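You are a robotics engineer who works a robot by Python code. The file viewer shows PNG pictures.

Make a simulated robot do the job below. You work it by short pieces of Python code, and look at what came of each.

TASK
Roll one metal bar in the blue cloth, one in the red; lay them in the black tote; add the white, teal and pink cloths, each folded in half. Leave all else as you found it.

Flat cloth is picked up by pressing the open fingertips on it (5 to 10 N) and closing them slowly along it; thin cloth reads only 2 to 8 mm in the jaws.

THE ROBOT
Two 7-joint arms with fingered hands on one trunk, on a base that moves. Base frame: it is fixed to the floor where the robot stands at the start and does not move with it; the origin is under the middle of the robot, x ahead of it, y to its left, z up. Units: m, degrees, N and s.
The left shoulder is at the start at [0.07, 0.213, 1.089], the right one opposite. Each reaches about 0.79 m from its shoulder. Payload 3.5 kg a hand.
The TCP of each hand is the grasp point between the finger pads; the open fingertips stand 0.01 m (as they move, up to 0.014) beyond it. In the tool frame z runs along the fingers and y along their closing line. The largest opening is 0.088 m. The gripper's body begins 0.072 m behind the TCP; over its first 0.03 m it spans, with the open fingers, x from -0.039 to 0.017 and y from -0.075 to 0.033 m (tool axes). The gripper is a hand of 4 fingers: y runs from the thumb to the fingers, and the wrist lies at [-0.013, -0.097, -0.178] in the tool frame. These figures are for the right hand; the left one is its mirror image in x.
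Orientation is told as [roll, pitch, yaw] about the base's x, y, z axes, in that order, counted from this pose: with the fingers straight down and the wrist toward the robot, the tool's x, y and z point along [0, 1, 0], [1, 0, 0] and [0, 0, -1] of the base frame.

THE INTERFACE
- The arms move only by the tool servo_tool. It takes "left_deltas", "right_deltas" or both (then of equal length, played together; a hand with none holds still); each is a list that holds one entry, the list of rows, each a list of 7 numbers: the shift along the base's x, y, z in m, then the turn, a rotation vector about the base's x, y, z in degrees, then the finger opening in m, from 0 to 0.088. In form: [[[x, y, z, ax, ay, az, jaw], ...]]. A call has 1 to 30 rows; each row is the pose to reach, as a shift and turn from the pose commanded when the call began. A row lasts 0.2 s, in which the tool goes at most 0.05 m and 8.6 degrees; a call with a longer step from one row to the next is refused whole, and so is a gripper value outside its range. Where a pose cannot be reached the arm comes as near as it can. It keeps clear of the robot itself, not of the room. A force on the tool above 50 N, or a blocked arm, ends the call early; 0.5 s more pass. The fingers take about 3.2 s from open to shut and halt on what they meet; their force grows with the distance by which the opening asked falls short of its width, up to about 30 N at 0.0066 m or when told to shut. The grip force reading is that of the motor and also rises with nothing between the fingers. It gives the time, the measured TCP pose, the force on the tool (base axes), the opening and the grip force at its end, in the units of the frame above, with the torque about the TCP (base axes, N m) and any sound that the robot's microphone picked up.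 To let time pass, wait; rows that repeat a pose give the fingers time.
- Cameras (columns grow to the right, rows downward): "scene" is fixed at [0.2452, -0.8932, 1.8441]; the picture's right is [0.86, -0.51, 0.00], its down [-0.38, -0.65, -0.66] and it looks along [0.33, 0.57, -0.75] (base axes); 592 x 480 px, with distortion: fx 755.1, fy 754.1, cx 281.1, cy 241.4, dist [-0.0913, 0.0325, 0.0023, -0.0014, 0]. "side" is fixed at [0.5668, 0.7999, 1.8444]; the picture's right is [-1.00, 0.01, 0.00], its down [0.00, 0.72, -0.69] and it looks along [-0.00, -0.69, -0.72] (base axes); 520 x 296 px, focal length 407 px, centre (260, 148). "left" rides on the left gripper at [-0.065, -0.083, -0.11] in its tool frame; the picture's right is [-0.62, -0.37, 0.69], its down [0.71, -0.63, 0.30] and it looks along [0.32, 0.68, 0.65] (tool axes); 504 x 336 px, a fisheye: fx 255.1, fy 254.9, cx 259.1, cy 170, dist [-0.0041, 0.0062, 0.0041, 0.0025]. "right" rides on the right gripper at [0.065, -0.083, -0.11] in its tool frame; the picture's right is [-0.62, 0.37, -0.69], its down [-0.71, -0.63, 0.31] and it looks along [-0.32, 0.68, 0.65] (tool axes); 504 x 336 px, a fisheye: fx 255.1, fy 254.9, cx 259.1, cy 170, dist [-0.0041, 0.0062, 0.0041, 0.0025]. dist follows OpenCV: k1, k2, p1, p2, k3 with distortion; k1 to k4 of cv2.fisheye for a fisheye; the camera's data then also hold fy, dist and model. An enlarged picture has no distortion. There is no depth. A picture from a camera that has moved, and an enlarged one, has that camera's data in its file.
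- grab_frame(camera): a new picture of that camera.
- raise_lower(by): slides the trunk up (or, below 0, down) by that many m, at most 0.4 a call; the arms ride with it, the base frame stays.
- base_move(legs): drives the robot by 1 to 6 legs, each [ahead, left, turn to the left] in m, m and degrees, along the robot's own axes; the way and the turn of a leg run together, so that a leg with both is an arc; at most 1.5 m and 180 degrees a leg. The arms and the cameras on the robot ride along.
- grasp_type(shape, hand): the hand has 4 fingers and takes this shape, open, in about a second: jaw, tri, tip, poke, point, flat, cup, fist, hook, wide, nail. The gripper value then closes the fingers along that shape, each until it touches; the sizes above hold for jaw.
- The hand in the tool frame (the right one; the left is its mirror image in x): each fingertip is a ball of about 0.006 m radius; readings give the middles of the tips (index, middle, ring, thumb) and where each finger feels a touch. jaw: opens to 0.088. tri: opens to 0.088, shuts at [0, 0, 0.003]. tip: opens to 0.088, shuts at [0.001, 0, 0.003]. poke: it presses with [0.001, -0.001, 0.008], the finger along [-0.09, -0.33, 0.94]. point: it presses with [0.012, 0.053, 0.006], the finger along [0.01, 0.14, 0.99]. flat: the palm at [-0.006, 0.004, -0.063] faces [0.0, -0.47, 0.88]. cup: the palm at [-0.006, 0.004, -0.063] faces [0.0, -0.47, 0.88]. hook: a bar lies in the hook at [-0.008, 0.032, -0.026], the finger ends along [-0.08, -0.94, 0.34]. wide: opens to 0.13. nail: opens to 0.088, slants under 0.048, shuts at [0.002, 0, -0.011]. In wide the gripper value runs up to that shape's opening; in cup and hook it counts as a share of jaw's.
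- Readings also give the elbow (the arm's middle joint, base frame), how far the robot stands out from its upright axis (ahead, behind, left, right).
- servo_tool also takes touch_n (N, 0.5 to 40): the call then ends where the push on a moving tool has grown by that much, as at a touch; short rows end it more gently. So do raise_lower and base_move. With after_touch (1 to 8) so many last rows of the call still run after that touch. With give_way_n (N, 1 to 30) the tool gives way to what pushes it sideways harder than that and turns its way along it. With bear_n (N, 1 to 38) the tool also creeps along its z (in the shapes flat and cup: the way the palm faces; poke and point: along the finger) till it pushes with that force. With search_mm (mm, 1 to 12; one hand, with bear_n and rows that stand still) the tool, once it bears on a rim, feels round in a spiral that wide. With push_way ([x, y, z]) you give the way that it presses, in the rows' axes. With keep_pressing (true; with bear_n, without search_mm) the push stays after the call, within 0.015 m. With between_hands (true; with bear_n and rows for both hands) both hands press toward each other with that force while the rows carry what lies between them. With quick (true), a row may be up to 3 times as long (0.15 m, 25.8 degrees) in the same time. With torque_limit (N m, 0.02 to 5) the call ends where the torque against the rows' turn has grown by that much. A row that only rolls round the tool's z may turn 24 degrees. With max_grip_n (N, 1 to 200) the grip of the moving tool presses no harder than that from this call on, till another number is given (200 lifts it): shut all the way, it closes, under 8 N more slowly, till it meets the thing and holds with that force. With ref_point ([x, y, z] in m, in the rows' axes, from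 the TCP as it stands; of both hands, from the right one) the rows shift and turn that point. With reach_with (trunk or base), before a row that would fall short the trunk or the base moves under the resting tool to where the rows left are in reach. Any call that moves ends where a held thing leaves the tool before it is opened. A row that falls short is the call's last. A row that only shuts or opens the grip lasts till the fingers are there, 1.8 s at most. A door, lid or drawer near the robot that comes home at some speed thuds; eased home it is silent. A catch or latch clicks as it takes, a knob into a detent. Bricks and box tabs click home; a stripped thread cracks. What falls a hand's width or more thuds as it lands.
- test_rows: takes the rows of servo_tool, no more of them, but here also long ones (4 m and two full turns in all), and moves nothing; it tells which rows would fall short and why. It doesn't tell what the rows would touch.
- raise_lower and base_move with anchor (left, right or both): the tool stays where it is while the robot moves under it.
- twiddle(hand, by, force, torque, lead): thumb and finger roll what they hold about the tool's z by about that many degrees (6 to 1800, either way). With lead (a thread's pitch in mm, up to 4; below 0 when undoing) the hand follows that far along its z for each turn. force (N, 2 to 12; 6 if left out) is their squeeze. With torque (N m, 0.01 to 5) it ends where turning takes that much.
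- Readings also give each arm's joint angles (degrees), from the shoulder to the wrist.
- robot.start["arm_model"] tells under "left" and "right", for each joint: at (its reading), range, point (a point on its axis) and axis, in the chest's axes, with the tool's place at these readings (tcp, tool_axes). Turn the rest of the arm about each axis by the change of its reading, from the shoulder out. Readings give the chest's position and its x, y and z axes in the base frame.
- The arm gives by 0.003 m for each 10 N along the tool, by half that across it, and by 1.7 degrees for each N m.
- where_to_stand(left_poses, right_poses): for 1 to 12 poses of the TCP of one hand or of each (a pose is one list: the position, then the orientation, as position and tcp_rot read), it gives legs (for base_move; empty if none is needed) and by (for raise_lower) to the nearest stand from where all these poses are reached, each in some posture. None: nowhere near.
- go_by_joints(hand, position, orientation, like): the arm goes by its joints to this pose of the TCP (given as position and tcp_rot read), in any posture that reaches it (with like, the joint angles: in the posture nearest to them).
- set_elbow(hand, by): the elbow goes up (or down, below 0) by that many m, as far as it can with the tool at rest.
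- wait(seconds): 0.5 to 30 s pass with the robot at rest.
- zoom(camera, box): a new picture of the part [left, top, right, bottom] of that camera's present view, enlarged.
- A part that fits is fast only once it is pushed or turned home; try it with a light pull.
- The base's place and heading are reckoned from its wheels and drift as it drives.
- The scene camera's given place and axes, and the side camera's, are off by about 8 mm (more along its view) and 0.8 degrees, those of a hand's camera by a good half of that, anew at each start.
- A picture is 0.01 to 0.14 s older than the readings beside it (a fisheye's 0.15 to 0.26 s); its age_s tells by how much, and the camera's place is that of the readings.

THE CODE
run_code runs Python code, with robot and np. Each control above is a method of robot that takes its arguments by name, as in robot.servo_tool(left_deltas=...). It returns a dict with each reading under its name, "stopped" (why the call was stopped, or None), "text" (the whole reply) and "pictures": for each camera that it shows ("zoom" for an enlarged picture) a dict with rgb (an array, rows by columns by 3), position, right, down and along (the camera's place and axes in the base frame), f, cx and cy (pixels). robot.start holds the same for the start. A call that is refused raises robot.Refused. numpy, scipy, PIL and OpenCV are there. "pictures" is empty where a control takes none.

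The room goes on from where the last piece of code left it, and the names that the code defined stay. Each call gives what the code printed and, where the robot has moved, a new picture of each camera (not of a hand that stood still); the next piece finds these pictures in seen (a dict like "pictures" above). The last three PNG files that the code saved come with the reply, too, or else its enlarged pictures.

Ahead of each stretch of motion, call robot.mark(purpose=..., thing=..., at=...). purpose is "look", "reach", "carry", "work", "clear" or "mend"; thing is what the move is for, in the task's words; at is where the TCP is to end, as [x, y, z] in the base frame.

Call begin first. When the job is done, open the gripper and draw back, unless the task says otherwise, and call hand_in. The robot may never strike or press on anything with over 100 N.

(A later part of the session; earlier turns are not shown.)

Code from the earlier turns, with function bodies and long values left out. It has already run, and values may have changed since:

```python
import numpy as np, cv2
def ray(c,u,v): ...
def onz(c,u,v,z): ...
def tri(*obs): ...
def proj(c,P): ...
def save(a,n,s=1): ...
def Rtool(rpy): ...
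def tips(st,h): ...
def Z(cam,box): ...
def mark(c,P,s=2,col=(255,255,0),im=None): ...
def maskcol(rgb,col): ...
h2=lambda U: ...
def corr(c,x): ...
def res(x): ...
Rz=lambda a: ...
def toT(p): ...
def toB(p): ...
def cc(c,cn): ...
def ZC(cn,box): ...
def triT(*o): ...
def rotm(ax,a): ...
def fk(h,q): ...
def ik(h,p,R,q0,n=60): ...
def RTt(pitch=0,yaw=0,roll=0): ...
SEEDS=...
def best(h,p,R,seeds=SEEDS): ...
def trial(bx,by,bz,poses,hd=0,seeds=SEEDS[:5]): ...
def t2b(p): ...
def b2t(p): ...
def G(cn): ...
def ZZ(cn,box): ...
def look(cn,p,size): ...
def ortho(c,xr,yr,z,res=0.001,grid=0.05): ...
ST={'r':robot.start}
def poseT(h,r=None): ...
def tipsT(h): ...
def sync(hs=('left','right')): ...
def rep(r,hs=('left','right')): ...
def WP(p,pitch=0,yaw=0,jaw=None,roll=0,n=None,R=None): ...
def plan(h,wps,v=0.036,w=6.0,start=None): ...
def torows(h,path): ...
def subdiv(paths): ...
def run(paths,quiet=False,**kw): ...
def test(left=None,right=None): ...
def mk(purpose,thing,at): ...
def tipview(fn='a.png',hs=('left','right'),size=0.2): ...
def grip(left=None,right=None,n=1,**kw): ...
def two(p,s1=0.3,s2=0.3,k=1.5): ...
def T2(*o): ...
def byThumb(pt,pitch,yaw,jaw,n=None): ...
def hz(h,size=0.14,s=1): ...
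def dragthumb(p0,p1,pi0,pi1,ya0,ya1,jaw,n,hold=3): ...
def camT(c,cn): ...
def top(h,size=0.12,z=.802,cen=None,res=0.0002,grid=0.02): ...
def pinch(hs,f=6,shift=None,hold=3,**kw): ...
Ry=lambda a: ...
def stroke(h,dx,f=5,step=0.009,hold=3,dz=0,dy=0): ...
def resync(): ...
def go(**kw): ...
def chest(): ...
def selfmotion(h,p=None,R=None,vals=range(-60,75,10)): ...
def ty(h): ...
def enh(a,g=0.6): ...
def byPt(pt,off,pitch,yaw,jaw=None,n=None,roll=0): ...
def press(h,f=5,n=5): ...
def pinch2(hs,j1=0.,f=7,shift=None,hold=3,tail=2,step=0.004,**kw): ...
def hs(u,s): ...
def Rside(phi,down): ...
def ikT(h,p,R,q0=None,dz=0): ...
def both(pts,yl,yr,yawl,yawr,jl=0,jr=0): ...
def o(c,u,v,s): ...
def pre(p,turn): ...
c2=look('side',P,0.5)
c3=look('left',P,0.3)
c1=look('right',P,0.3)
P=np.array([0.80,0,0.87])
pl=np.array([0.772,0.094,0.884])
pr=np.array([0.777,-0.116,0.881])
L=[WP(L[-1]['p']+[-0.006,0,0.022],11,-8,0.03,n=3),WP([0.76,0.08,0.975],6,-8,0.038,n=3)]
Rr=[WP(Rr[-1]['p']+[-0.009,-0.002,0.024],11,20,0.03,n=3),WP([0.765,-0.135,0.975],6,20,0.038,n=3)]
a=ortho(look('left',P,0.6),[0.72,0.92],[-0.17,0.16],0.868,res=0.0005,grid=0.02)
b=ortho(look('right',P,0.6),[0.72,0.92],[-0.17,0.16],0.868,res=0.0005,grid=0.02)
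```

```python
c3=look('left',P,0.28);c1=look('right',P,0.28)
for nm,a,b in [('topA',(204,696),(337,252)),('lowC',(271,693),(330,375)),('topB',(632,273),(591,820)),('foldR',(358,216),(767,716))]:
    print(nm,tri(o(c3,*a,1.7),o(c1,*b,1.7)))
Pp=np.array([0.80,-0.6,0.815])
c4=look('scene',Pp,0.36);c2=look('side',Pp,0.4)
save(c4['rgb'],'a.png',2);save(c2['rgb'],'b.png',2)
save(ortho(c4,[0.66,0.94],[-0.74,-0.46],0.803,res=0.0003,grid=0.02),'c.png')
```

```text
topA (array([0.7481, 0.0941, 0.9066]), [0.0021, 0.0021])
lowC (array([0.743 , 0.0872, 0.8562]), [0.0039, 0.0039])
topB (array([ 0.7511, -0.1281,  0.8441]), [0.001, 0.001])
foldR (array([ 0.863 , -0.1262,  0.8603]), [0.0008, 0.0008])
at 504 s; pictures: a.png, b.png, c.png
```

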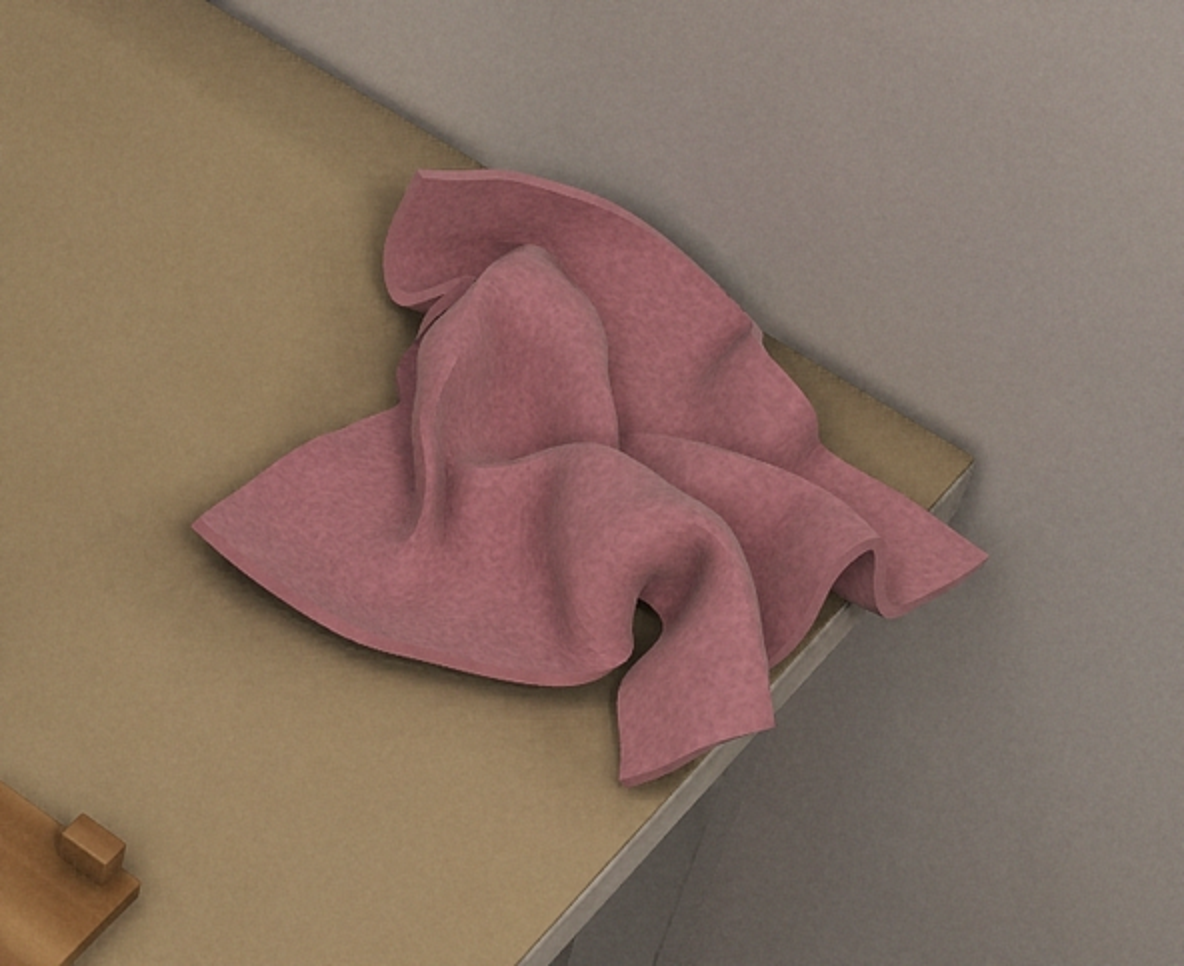

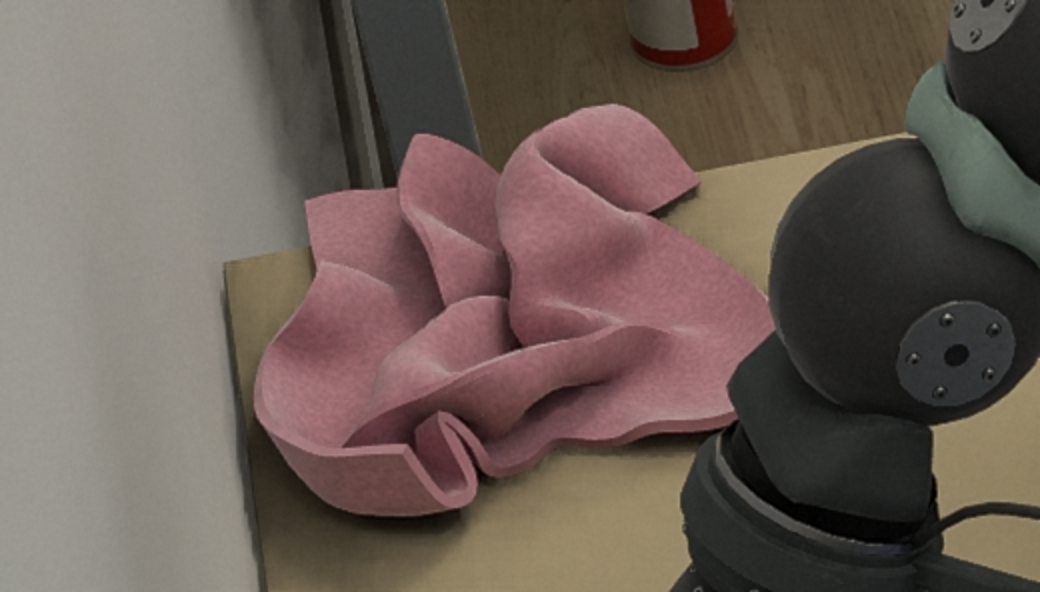

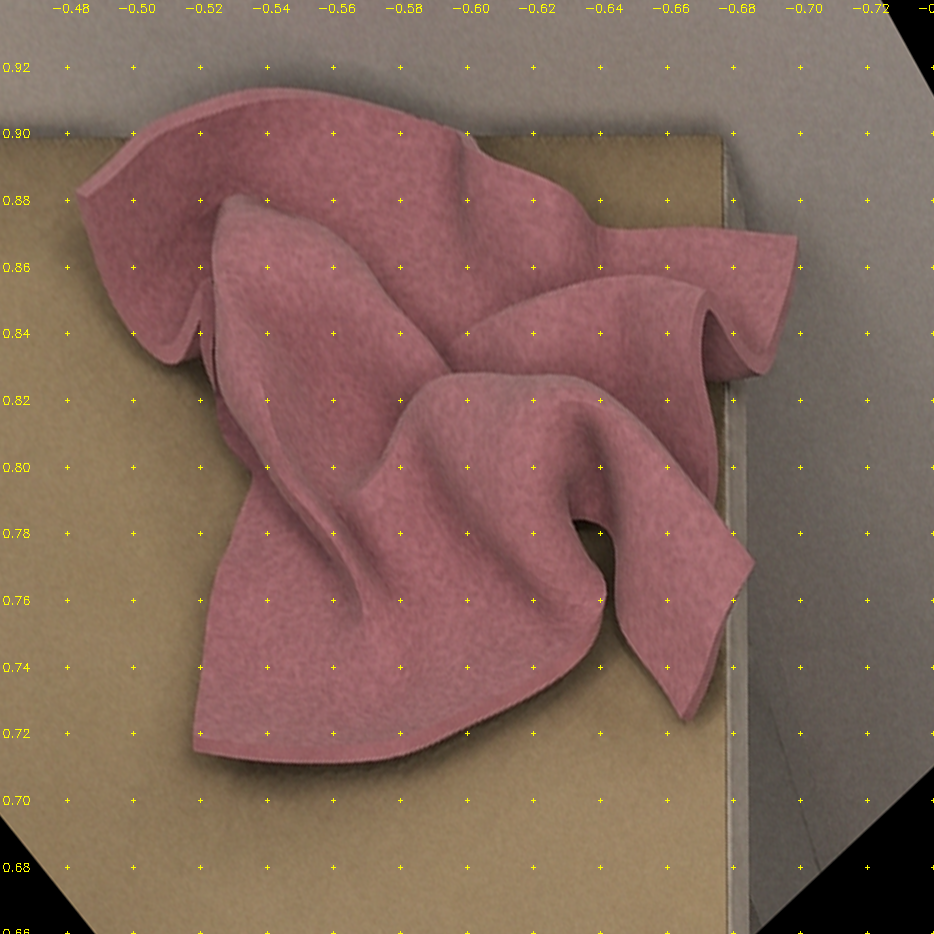

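```python
poses=[('A','left',[0.733,-0.533,0.81],-4,0),('A-10','left',[0.733,-0.533,0.81],-4,-12),('Aup','left',[0.733,-0.533,0.96],-2,-5),('drag','left',[0.72,-0.28,0.84],-2,-10),('B','right',[0.73,-0.52,0.81],-2,0),('wait','right',[0.62,-0.76,0.98],0,-10),('liftL','left',[0.74,-0.28,1.2],-14,-25),('liftR','right',[0.7,-0.5,1.2],-14,-10)]
for b in [(0.2143,-0.268,1.09,-26),(0.2143,-0.268,1.09,-32),(0.2143,-0.268,1.09,-38)]:
    print(b);trial(b[0],b[1],b[2],poses,b[3],seeds=SEEDS[:3])
save(G('side')['rgb'],'a.png',2)
```

```text
(0.2143, -0.268, 1.09, -26)
  A            l err 0.000 [104. -18.  49.  63.  68.   8.  19.] elbow [ 0.56 -0.32  1.14]
  A-10         l err 0.000 [105. -10.  52.  72.  61.  15.   9.] elbow [ 0.59 -0.3   1.15]
  Aup          l err 0.000 [127. -14.  49.  71.  64. -13.  13.] elbow [ 0.54 -0.29  1.25]
  drag         l err 0.000 [130.  24.  32. 129.  50.  29.  17.] elbow [ 0.62 -0.11  1.25]
  B            r err 0.000 [111.   7.  44.  88.  25.  11. -32.] elbow [ 0.43 -0.62  1.18]
  wait         r err 0.000 [141.  39.  32.  94.  34. -14. -49.] elbow [ 0.26 -0.72  1.26]
  liftL        l err 0.000 [162.  42.  64. 106.  75. -11. -27.] elbow [0.52 0.02 1.31]
  liftR        r err 0.000 [150.  11.  67.  82.  58. -16. -25.] elbow [ 0.31 -0.58  1.34]
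(0.2143, -0.268, 1.09, -32)
  A            l err 0.000 [108. -12.  44.  74.  66.   6.  28.] elbow [ 0.58 -0.34  1.16]
  A-10         l err 0.000 [109.  -5.  46.  82.  59.  14.  17.] elbow [ 0.6  -0.31  1.17]
  Aup          l err 0.000 [131.  -8.  45.  80.  63. -12.  19.] elbow [ 0.55 -0.3   1.26]
  drag         l err 0.000 [134.  30.  26. 134.  51.  32.  20.] elbow [ 0.63 -0.12  1.25]
  B            r err 0.000 [107.   0.  49.  80.  28.   8. -37.] elbow [ 0.41 -0.62  1.16]
  wait         r err 0.000 [136.  30.  35.  88.  29. -18. -47.] elbow [ 0.26 -0.7   1.26]
  liftL        l err 0.000 [167.  48.  62. 110.  81. -11. -27.] elbow [0.54 0.02 1.3 ]
  liftR        r err 0.000 [148.   4.  69.  76.  55. -18. -27.] elbow [ 0.3  -0.57  1.34]
(0.2143, -0.268, 1.09, -38)
  A            l err 0.000 [112.  -6.  38.  83.  63.   5.  35.] elbow [ 0.59 -0.35  1.18]
  A-10         l err 0.000 [113.   0.  40.  90.  58.  14.  24.] elbow [ 0.61 -0.33  1.19]
  Aup          l err 0.000 [134.  -2.  41.  89.  61. -11.  24.] elbow [ 0.56 -0.3   1.28]
  drag         l err 0.000 [139.  35.  19. 139.  52.  35.  21.] elbow [ 0.64 -0.12  1.26]
  B            r err 0.000 [103.  -6.  54.  72.  30.   5. -43.] elbow [ 0.4  -0.61  1.14]
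  wait         r err 0.000 [131.  21.  38.  81.  26. -21. -46.] elbow [ 0.26 -0.69  1.26]
  liftL        l err 0.051 [168.  53.  59. 113.  82. -11. -27.] elbow [ 0.58 -0.    1.28]
  liftR        r err 0.000 [146.  -3.  70.  69.  52. -21. -29.] elbow [ 0.3  -0.55  1.33]
at 504 s; pictures: a.png
```

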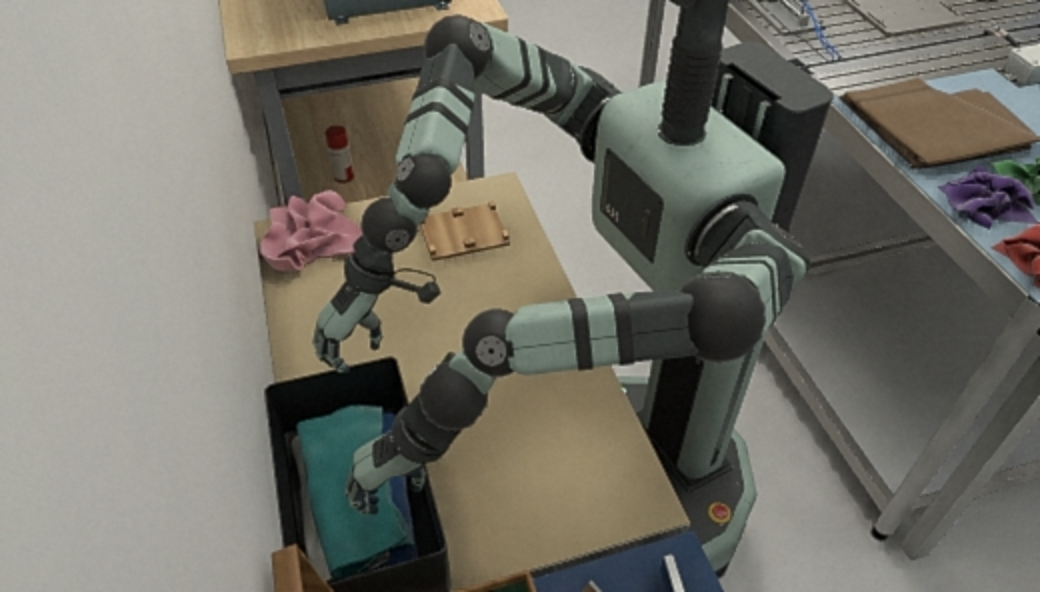

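```python
cd=G('side');print('next table',onz(cd,235/2,72/2,0.9),onz(cd,505/2,20/2,0.9))
BC=b2t(list(ST['r']['robot x, y, heading'][:2])+[0]);turn=-42.5
L=[WP(pre([0.73,-0.532,0.97],turn),-2,-3-turn,0.04)]
Rr=[WP(pre([0.58,-0.72,0.985],turn),0,-10-turn,0.04)]
print(L[0]['p'],Rr[0]['p']);test(L,Rr)
mk('reach','pink cloth',[0.732,-0.532,0.865])
r=go(left=L,right=Rr)
r=robot.base_move(legs=[[0,0,turn]]);rep(r);sync()
print(r['robot x, y, heading'])
if not r['stopped']:
    r=go(left=[WP([0.728,-0.532,0.86],-3,-3,0.04)])
save(top('left',0.13,cen=[0.74,-0.535,0.8],z=0.803),'a.png')
save(hz('left',0.16),'b.png',1.7)
save(look('side',[0.74,-0.54,0.82],0.25)['rgb'],'c.png',2)
```

```text
next table [ 0.89378099 -1.0557068   0.9       ] [ 0.27379771 -1.10799751  0.9       ]
[ 0.77079382 -0.11027222  0.97      ] [ 0.78721317 -0.35021889  0.985     ]
test 9 rows: every row is in reach
left fingertips at the last pose, as now bent (base frame): [[0.788, 0.132, 0.968], [0.776, 0.14, 0.968], [0.765, 0.147, 0.97], [0.755, 0.093, 0.968]]
right fingertips at the last pose, as now bent (base frame): [[0.866, -0.089, 0.981], [0.877, -0.098, 0.981], [0.887, -0.108, 0.985], [0.838, -0.131, 0.982]]
t 506.9 stopped: None
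  left [ 0.7709 -0.1091  0.9708] rpy [ 0.3 -1.9 39.4] F [-0.4 -0.5 -1.2] M [0.13, -0.1, 0.01] w 0.0393 gf 0.1 q [129.  -8.  52.  76.  70. -10.  15.]
  right [ 0.787  -0.3486  0.9857] rpy [ 0.1  0.  32.7] F [0.3 0.3 0. ] M [-0.06, 0.05, 0.0] w 0.038 gf 0.0 q [142.  41.  42. 106.  41.  -8. -45.]
   > left joints allow a turn about the tool's z of: [150.0, -20.0]
   > right joints allow a turn about the tool's z of: [70.0, -220.0]
   > stops so far: 2
t 509.1 stopped: None
  left [ 0.73   -0.5316  0.9705] rpy [ 0.4 -1.9 -3.2] F [-0.9 -0.7 -0.5] M [0.1, -0.13, 0.05] w 0.0393 gf 0.0 q [129.  -8.  52.  76.  70. -10.  15.]
  right [ 0.5796 -0.7188  0.9859] rpy [ 0.2 -0.1 -9.9] F [ 0.1 -0.1  0. ] M [0.02, 0.03, 0.0] w 0.038 gf 0.1 q [142.  41.  42. 106.  41.  -8. -45.]
   > stops so far: 2
[0.2727, -0.1958, -13.3]
t 510.4 stopped: None
  left [ 0.728  -0.5321  0.8589] rpy [-0.1 -3.  -3.1] F [-0.7 -0.4 -0.8] M [0.06, -0.13, 0.03] w 0.0393 gf 0.1 q [117. -10.  47.  79.  64.   2.  24.]
   > left joints allow a turn about the tool's z of: [160.0, -20.0]
   > stops so far: 2
at 510 s; pictures: scene, right, left, side, a.png, b.png, c.png
```

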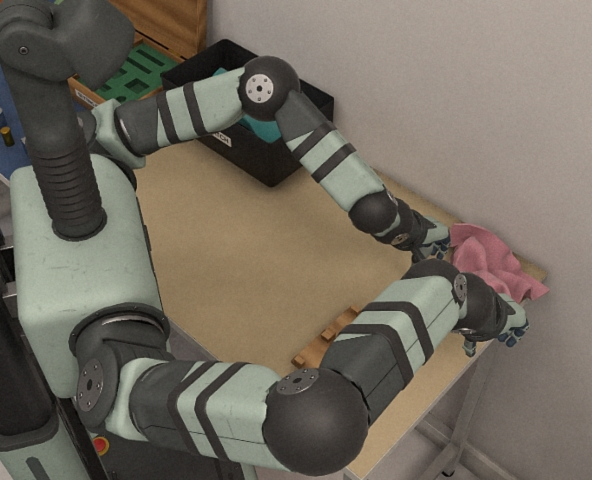

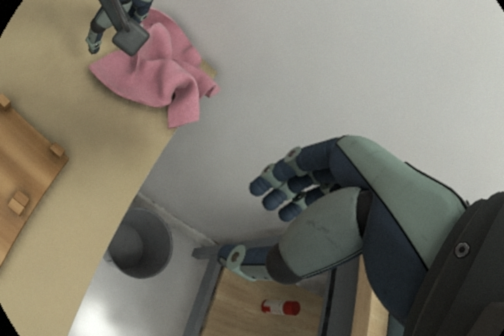

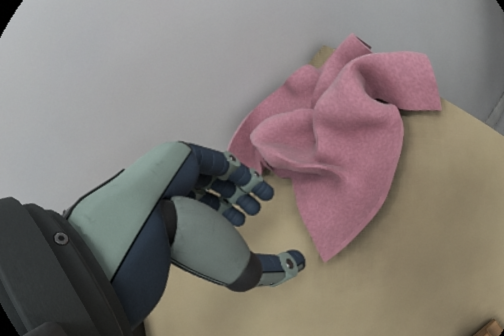

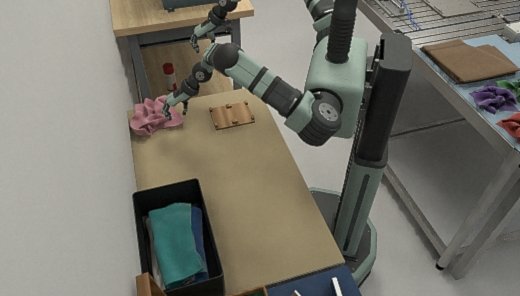

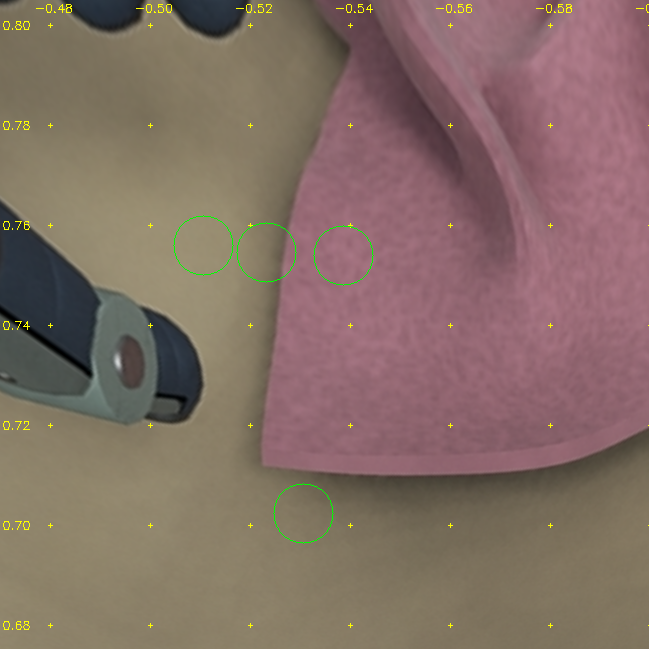

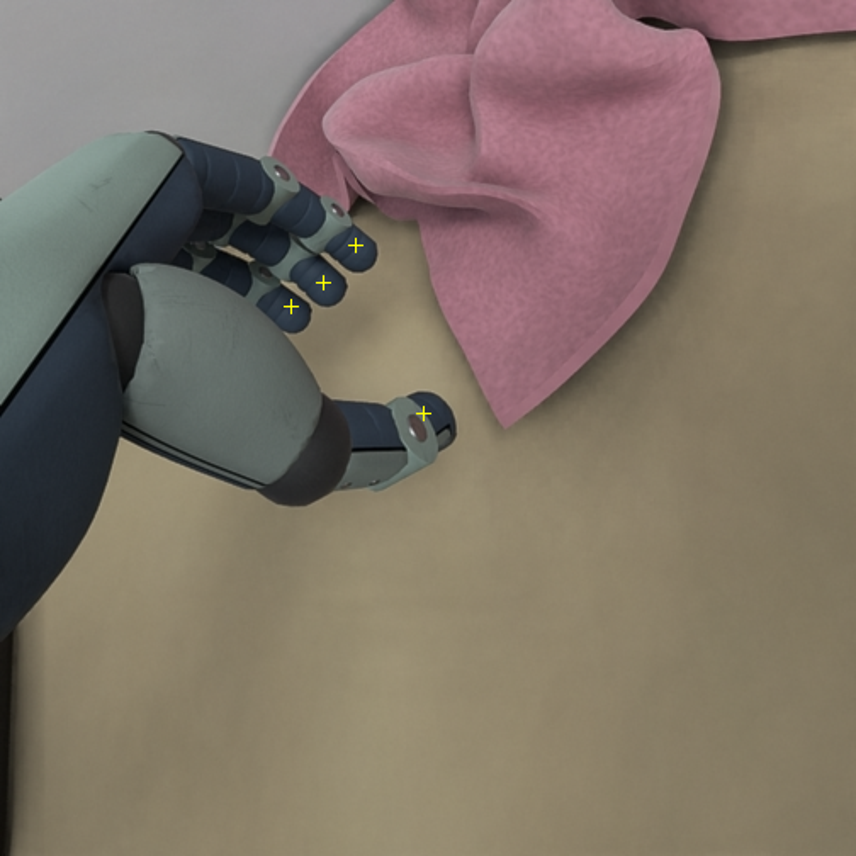

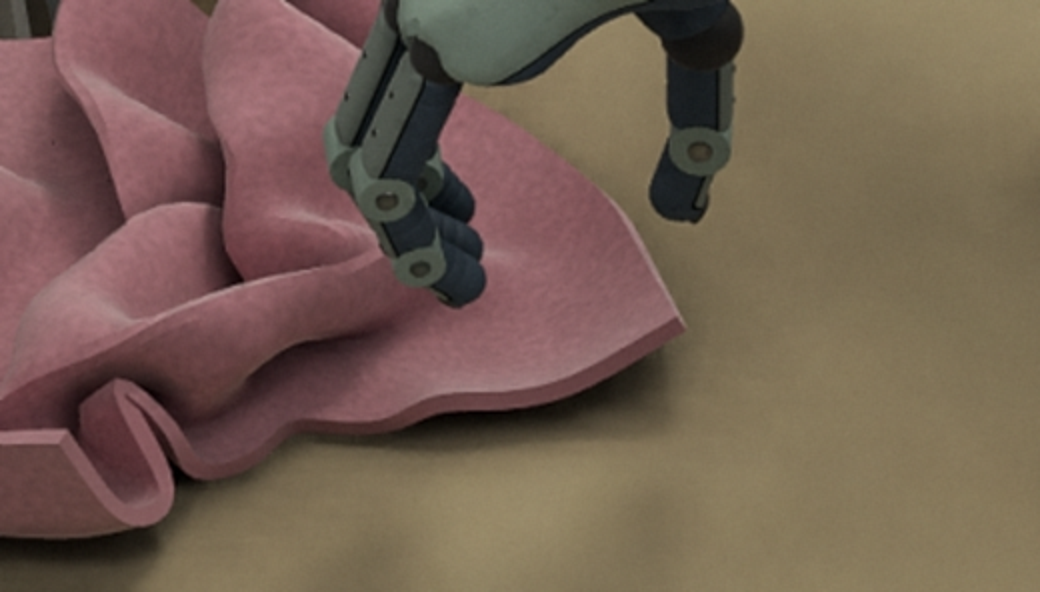

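```python
w=byThumb([0.6955,-0.5425,0.822],-4,-4,0.04,n=3)
mk('reach','pink cloth',w['p']-[0,0,0.018])
r=go(left=[w])
r=go(left=[WP(w['p']-[0,0,0.022],R=w['R'],jaw=0.04,n=5)],touch_n=3)
print(tipsT('left'))
a=hz('left',0.11)
sync(['left'])
r=pinch2(['left'],0.016,6,hold=2,tail=1)
save(np.hstack([a,hz('left',0.11)]),'a.png',1.4)
save(look('side',[0.73,-0.54,0.82],0.25)['rgb'],'c.png',2)
```

```text
t 511.6 stopped: None
  left [ 0.7213 -0.544   0.8256] rpy [-0.3 -3.9 -4.1] F [-1.  -0.2 -0.7] M [0.05, -0.17, 0.04] w 0.0393 gf 0.1 q [112. -14.  44.  76.  63.   5.  26.]
   > left joints allow a turn about the tool's z of: [150.0, -20.0]
   > stops so far: 2
t 513.3 stopped: stopped in row 5 (left hand): the force on the tool changed by as much as was asked; the commanded pose now lies on the row's line, as far along as the tool got
  left [ 0.7224 -0.5443  0.8075] rpy [-0.3 -3.9 -4.1] F [-0.7 -0.1  0.1] M [0.08, -0.12, 0.05] w 0.04 gf 0.1 q [110. -14.  43.  75.  62.   6.  26.]
   > left joints allow a turn about the tool's z of: [150.0, -20.0]
   > stops so far: 2
   > stopped in row 5 (left hand): the force on the tool changed by as much as was asked; the commanded pose now lies on the row's line, as far along as the tool got
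[[ 0.74815218 -0.55145325  0.80640964]
 [ 0.74770764 -0.53698568  0.80603286]
 [ 0.75072612 -0.52345502  0.80840557]
 [ 0.69557485 -0.5416639   0.80375755]]
t 517.8 stopped: None
  left [ 0.7222 -0.5438  0.8061] rpy [-0.1 -4.3 -4.1] F [-1.4 -0.2  7.9] M [0.08, -0.17, 0.06] w 0.0152 gf 0.0 q [109. -15.  43.  74.  62.   6.  26.]
   > left_mean force: [0.53, -0.14, 5.73]
   > left_touch: [-, -, -, [-0.0037, -0.0142, 0.0107]]
   > right_mean force: [0.48, 0.06, 0.34]
   > left joints allow a turn about the tool's z of: [150.0, -20.0]
   > stops so far: 2
left [[-0.0039, 0.0112, 0.0035], [0.0095, 0.0117, 0.0035], [0.0226, 0.0135, 0.0014], [-0.0015, -0.0117, 0.0016]]
at 518 s; pictures: scene, left, side, a.png, c.png
```

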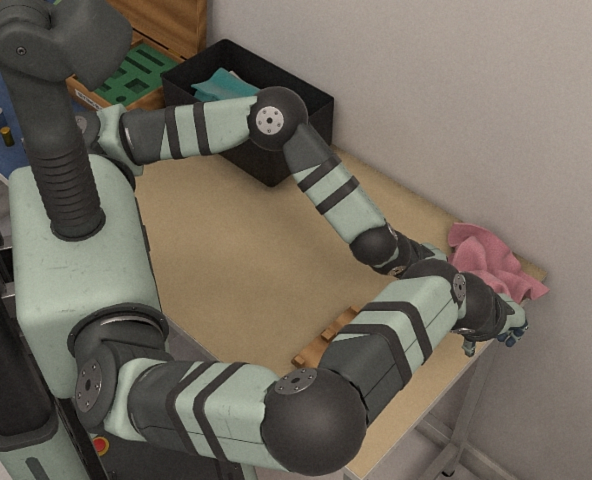

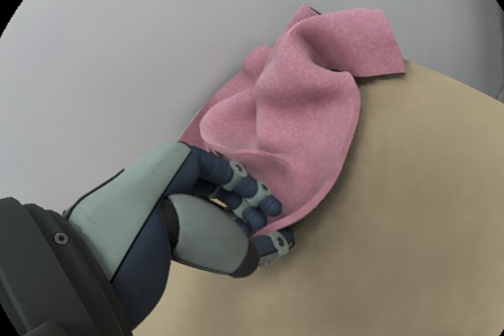

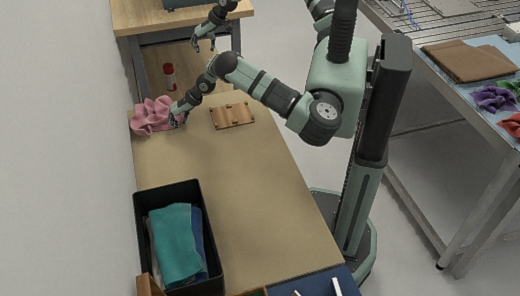

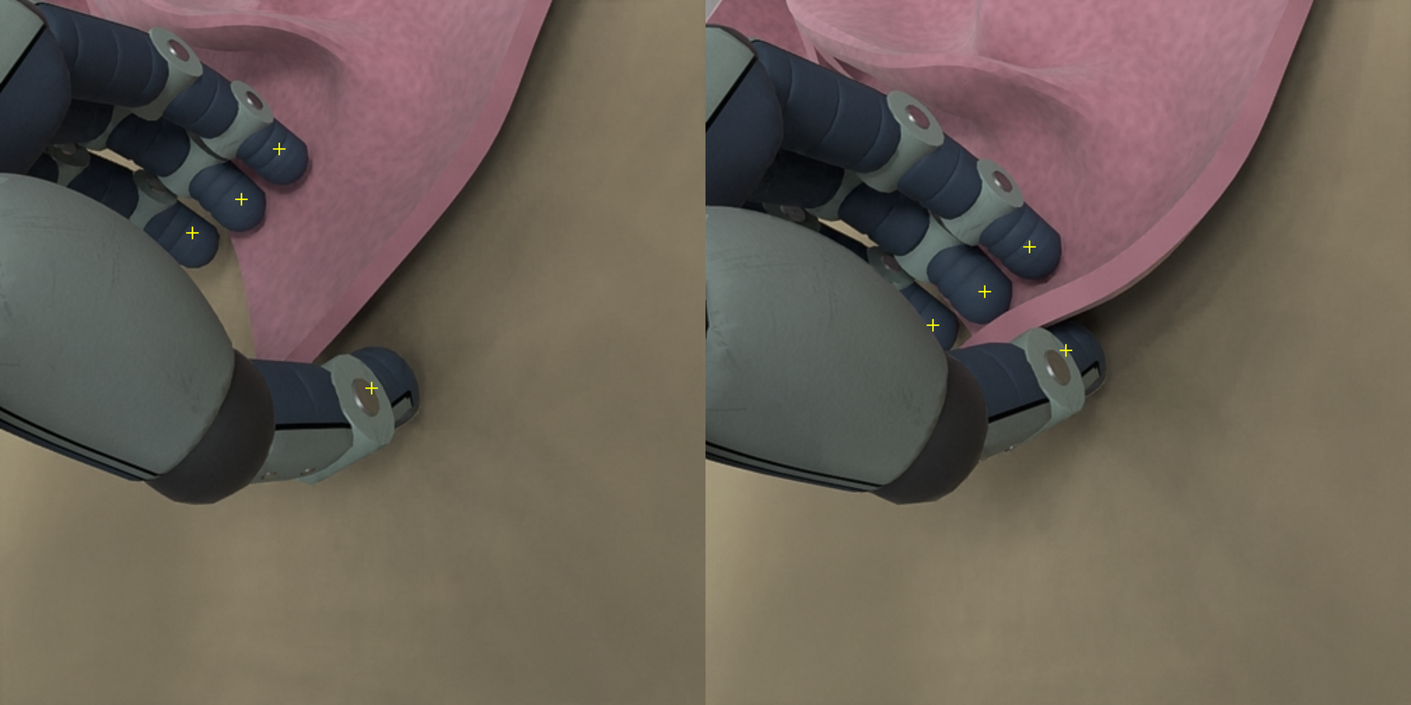

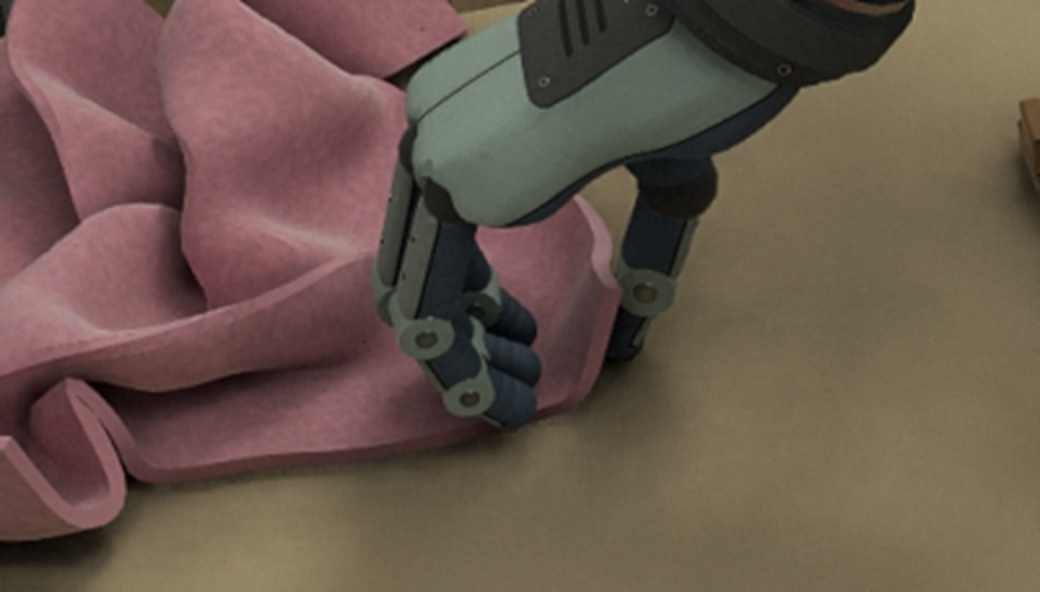

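```python
r=pinch2(['left'],0.0,6,hold=0,tail=3)
p=poseT('left')[0]
L=[WP(p+[-0.002,0.004,0.016],-4,-4,0,n=2),WP([0.712,-0.45,0.84],-3,-5,0,n=4),WP([0.70,-0.265,0.84],-2,-8,0,n=7),WP([0.70,-0.265,0.84],-2,-8,0,n=3)]
Rr=[WP([0.585,-0.718,0.985],0,-10,0.04,n=3),WP([0.62,-0.66,0.965],-1,-6,0.04,n=5),WP([0.685,-0.53,0.905],-3,0,0.04,n=5),WP([0.70,-0.50,0.87],-3,0,0.04,n=3)]
test(L,Rr)
mk('work','pink cloth',[0.70,-0.265,0.84])
r=go(left=L,right=Rr)
print(r['left_fingertips'])
save(top('right',0.16,cen=[0.715,-0.50,0.8],z=0.803,res=0.00025),'a.png')
save(hz('right',0.2),'b.png',1.7)
save(look('side',[0.76,-0.42,0.82],0.5)['rgb'],'c.png',2)
```

```text
t 520.2 stopped: None
  left [ 0.7242 -0.5429  0.8063] rpy [ 0.  -4.4 -3.9] F [2.  1.1 7.1] M [0.07, -0.2, 0.05] w 0.0044 gf 30.0 q [109. -15.  42.  74.  62.   6.  26.]
   > left_mean force: [1.64, 0.29, 5.68]
   > right_mean force: [0.21, 0.14, 0.24]
   > left joints allow a turn about the tool's z of: [150.0, -20.0]
   > stops so far: 2
left [[-0.0064, 0.0084, 0.0032], [0.0097, 0.0059, 0.0018], [0.0229, 0.0023, -0.0009], [-0.0012, -0.0001, -0.0012]]
test 16 rows: every row is in reach
left fingertips at the last pose, as now bent (base frame): [[0.754, -0.062, 0.833], [0.749, -0.046, 0.834], [0.744, -0.034, 0.836], [0.745, -0.059, 0.837]]
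right fingertips at the last pose, as now bent (base frame): [[0.837, -0.268, 0.867], [0.841, -0.281, 0.867], [0.845, -0.295, 0.871], [0.789, -0.287, 0.865]]
t 524.5 stopped: None
  left [ 0.6975 -0.2655  0.8354] rpy [-0.2 -1.6 -8. ] F [-0.7 -0.3 -0.9] M [0.03, -0.15, 0.02] w 0.0 gf 30.2 q [131.  30.  31. 138.  58.  34.  27.]
  right [ 0.7001 -0.4998  0.8692] rpy [-0.1 -2.8 -0.4] F [ 0.5 -0.1  0.2] M [0.0, 0.08, 0.03] w 0.038 gf 0.0 q [119.   5.  52.  96.  34.  11. -28.]
   > left joints allow a turn about the tool's z of: [220.0, -200.0]
   > right joints allow a turn about the tool's z of: [60.0, -110.0]
   > stops so far: 2
[[-0.006, 0.0085, 0.0039], [0.0112, 0.0036, 0.0017], [0.0236, -0.0011, 0.0], [-0.0007, -0.0003, 0.0005]]
at 525 s; pictures: scene, right, left, side, a.png, b.png, c.png
```

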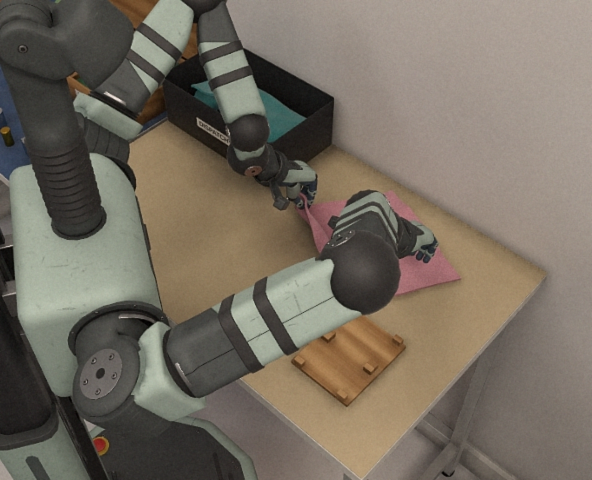

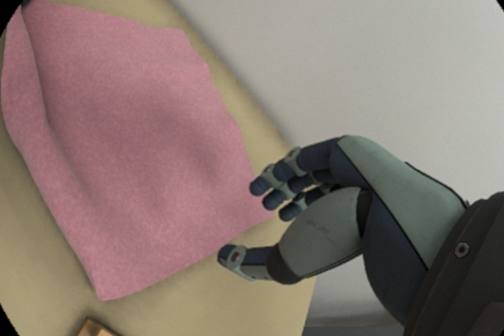

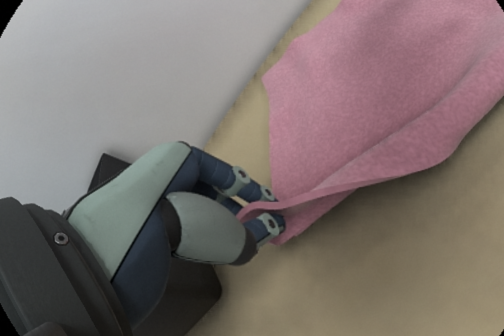

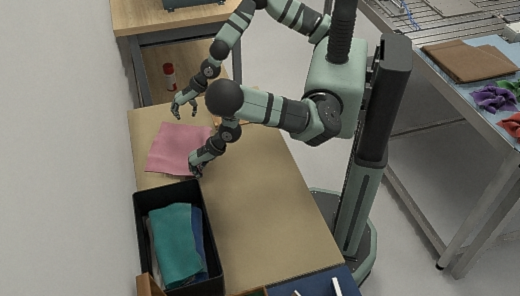

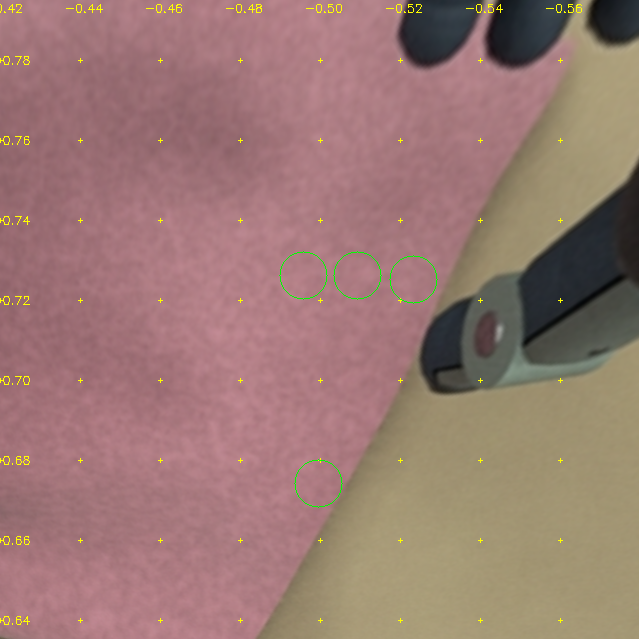

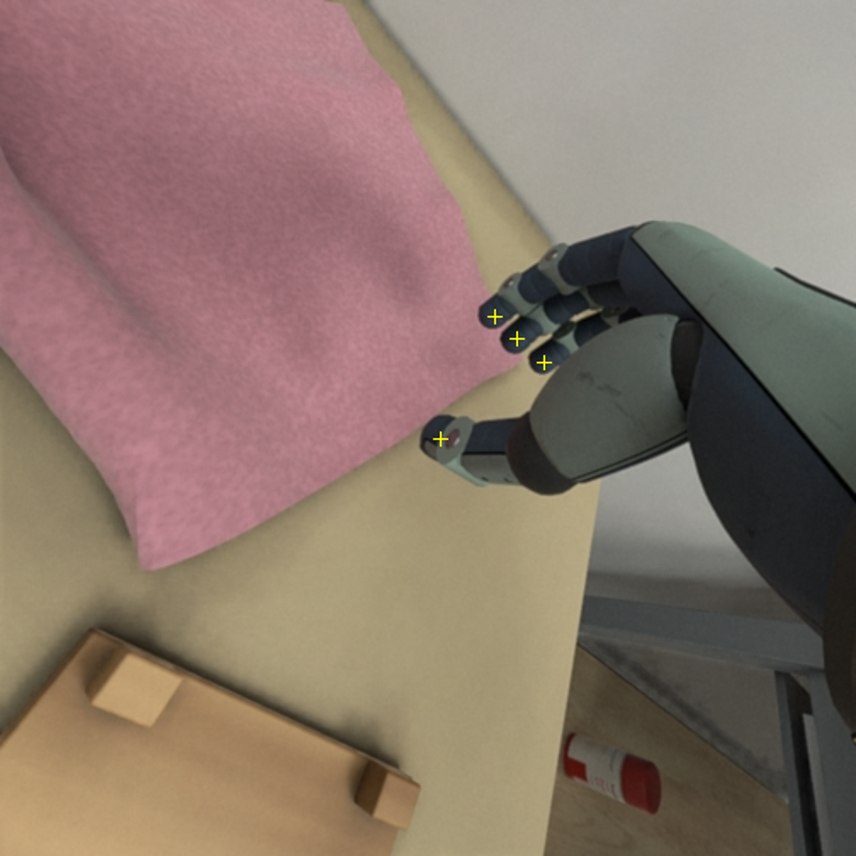

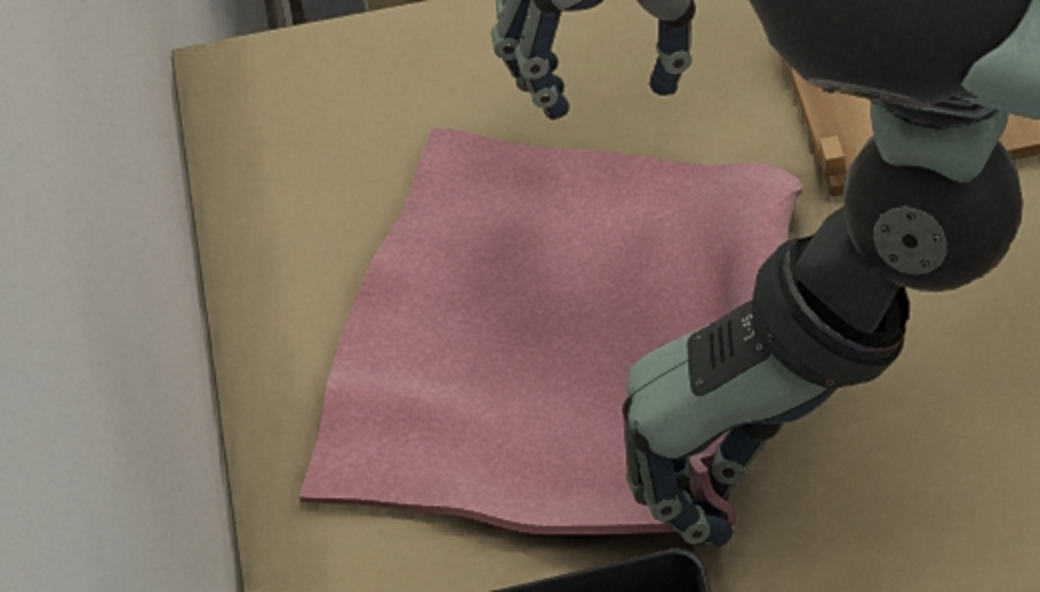

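```python
Pb=np.array([0.65,-0.42,0.81])
c3=look('left',Pb,0.3);c1=look('right',Pb,0.25);c2=look('side',[0.64,-0.47,0.81],0.24)
save(c3['rgb'],'a.png',1.8);save(c2['rgb'],'b.png',2)
save(np.hstack([ortho(look('right',[0.7,-0.42,0.8],0.6),[0.56,0.9],[-0.62,-0.22],0.803,res=0.0006,grid=0.02),ortho(look('side',[0.72,-0.42,0.8],0.55),[0.56,0.9],[-0.62,-0.22],0.803,res=0.0006,grid=0.02)]),'c.png')
```

```text
at 525 s; pictures: a.png, b.png, c.png
```

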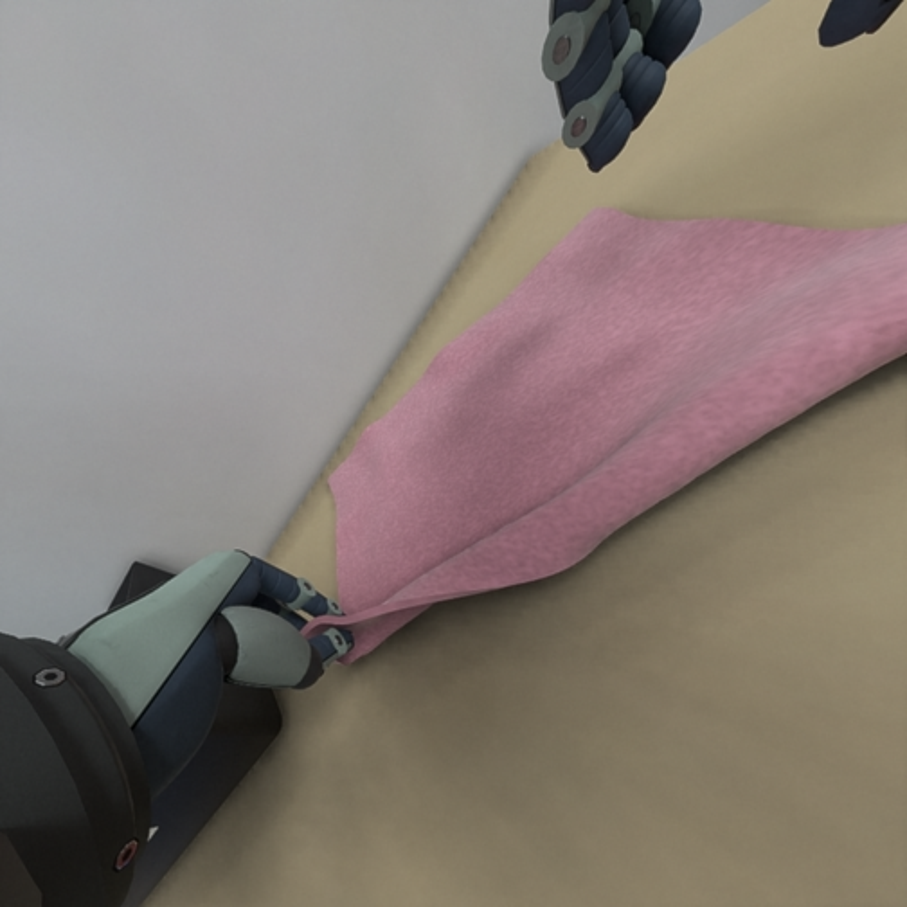

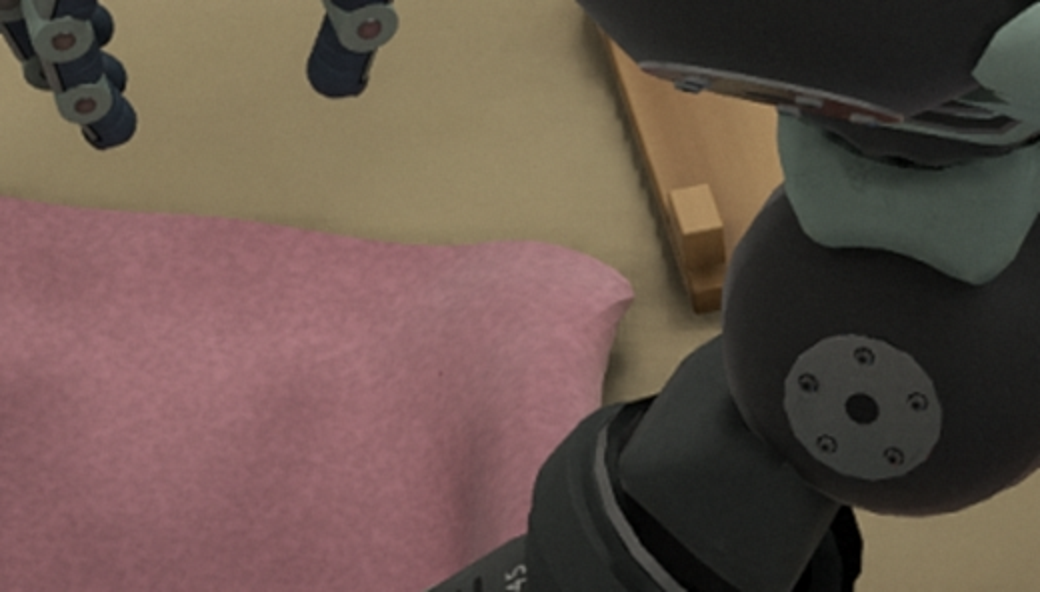

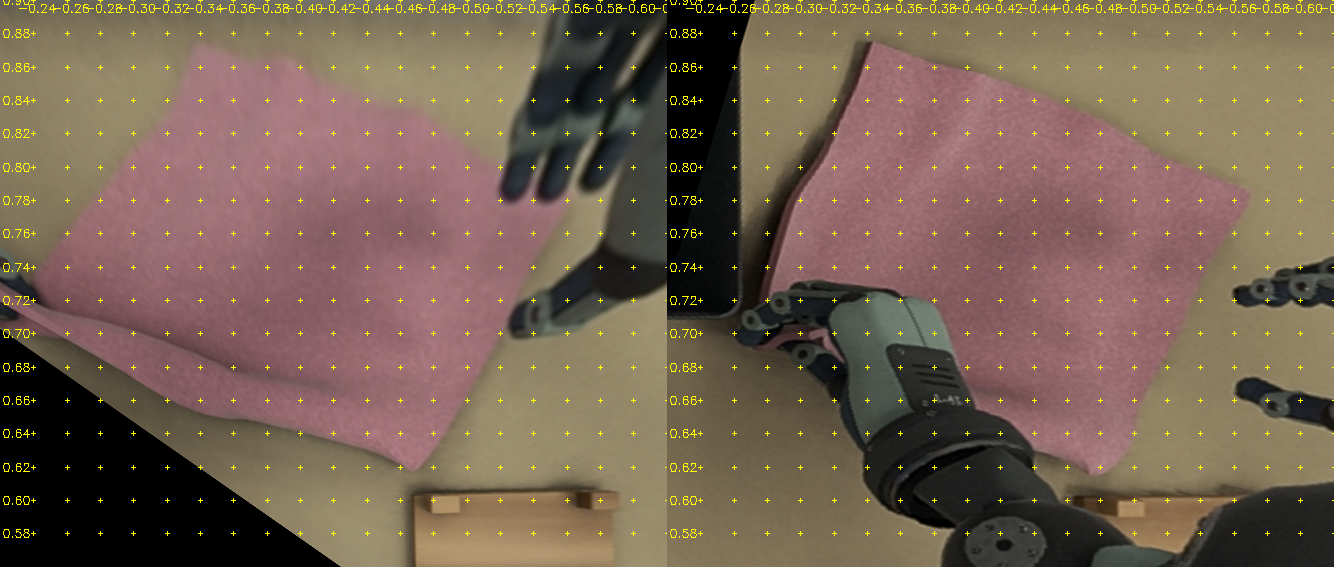

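```python
off=[-0.009,0.046,0.003]
F0=np.array([0.640,-0.462,0.0]);d=np.array([np.cos(np.radians(-22)),np.sin(np.radians(-22)),0])
w0=byPt(F0+[0,0,0.835],off,16,-15,0.08,n=7);w1=byPt(F0+[0,0,0.810],off,16,-15,0.08,n=5);w2=byPt(F0+d*0.1+[0,0,0.810],off,16,-15,0.08,n=5)
print(w0['p'],w1['p'],w2['p']);test(None,[w0,w1,w2])
print(w1['p']+w1['R']@np.array([0,-0.046,0.002]))
```

```text
[ 0.60041676 -0.44207622  0.8505631 ] [ 0.60041676 -0.44207622  0.8255631 ] [ 0.69313515 -0.47953688  0.8255631 ]
test 17 rows: every row is in reach
right fingertips at the last pose, as now bent (base frame): [[0.825, -0.257, 0.814], [0.825, -0.271, 0.814], [0.827, -0.285, 0.818], [0.775, -0.263, 0.83]]
[ 0.55717293 -0.43048907  0.8363199 ]
at 525 s; pictures: scene, side
```

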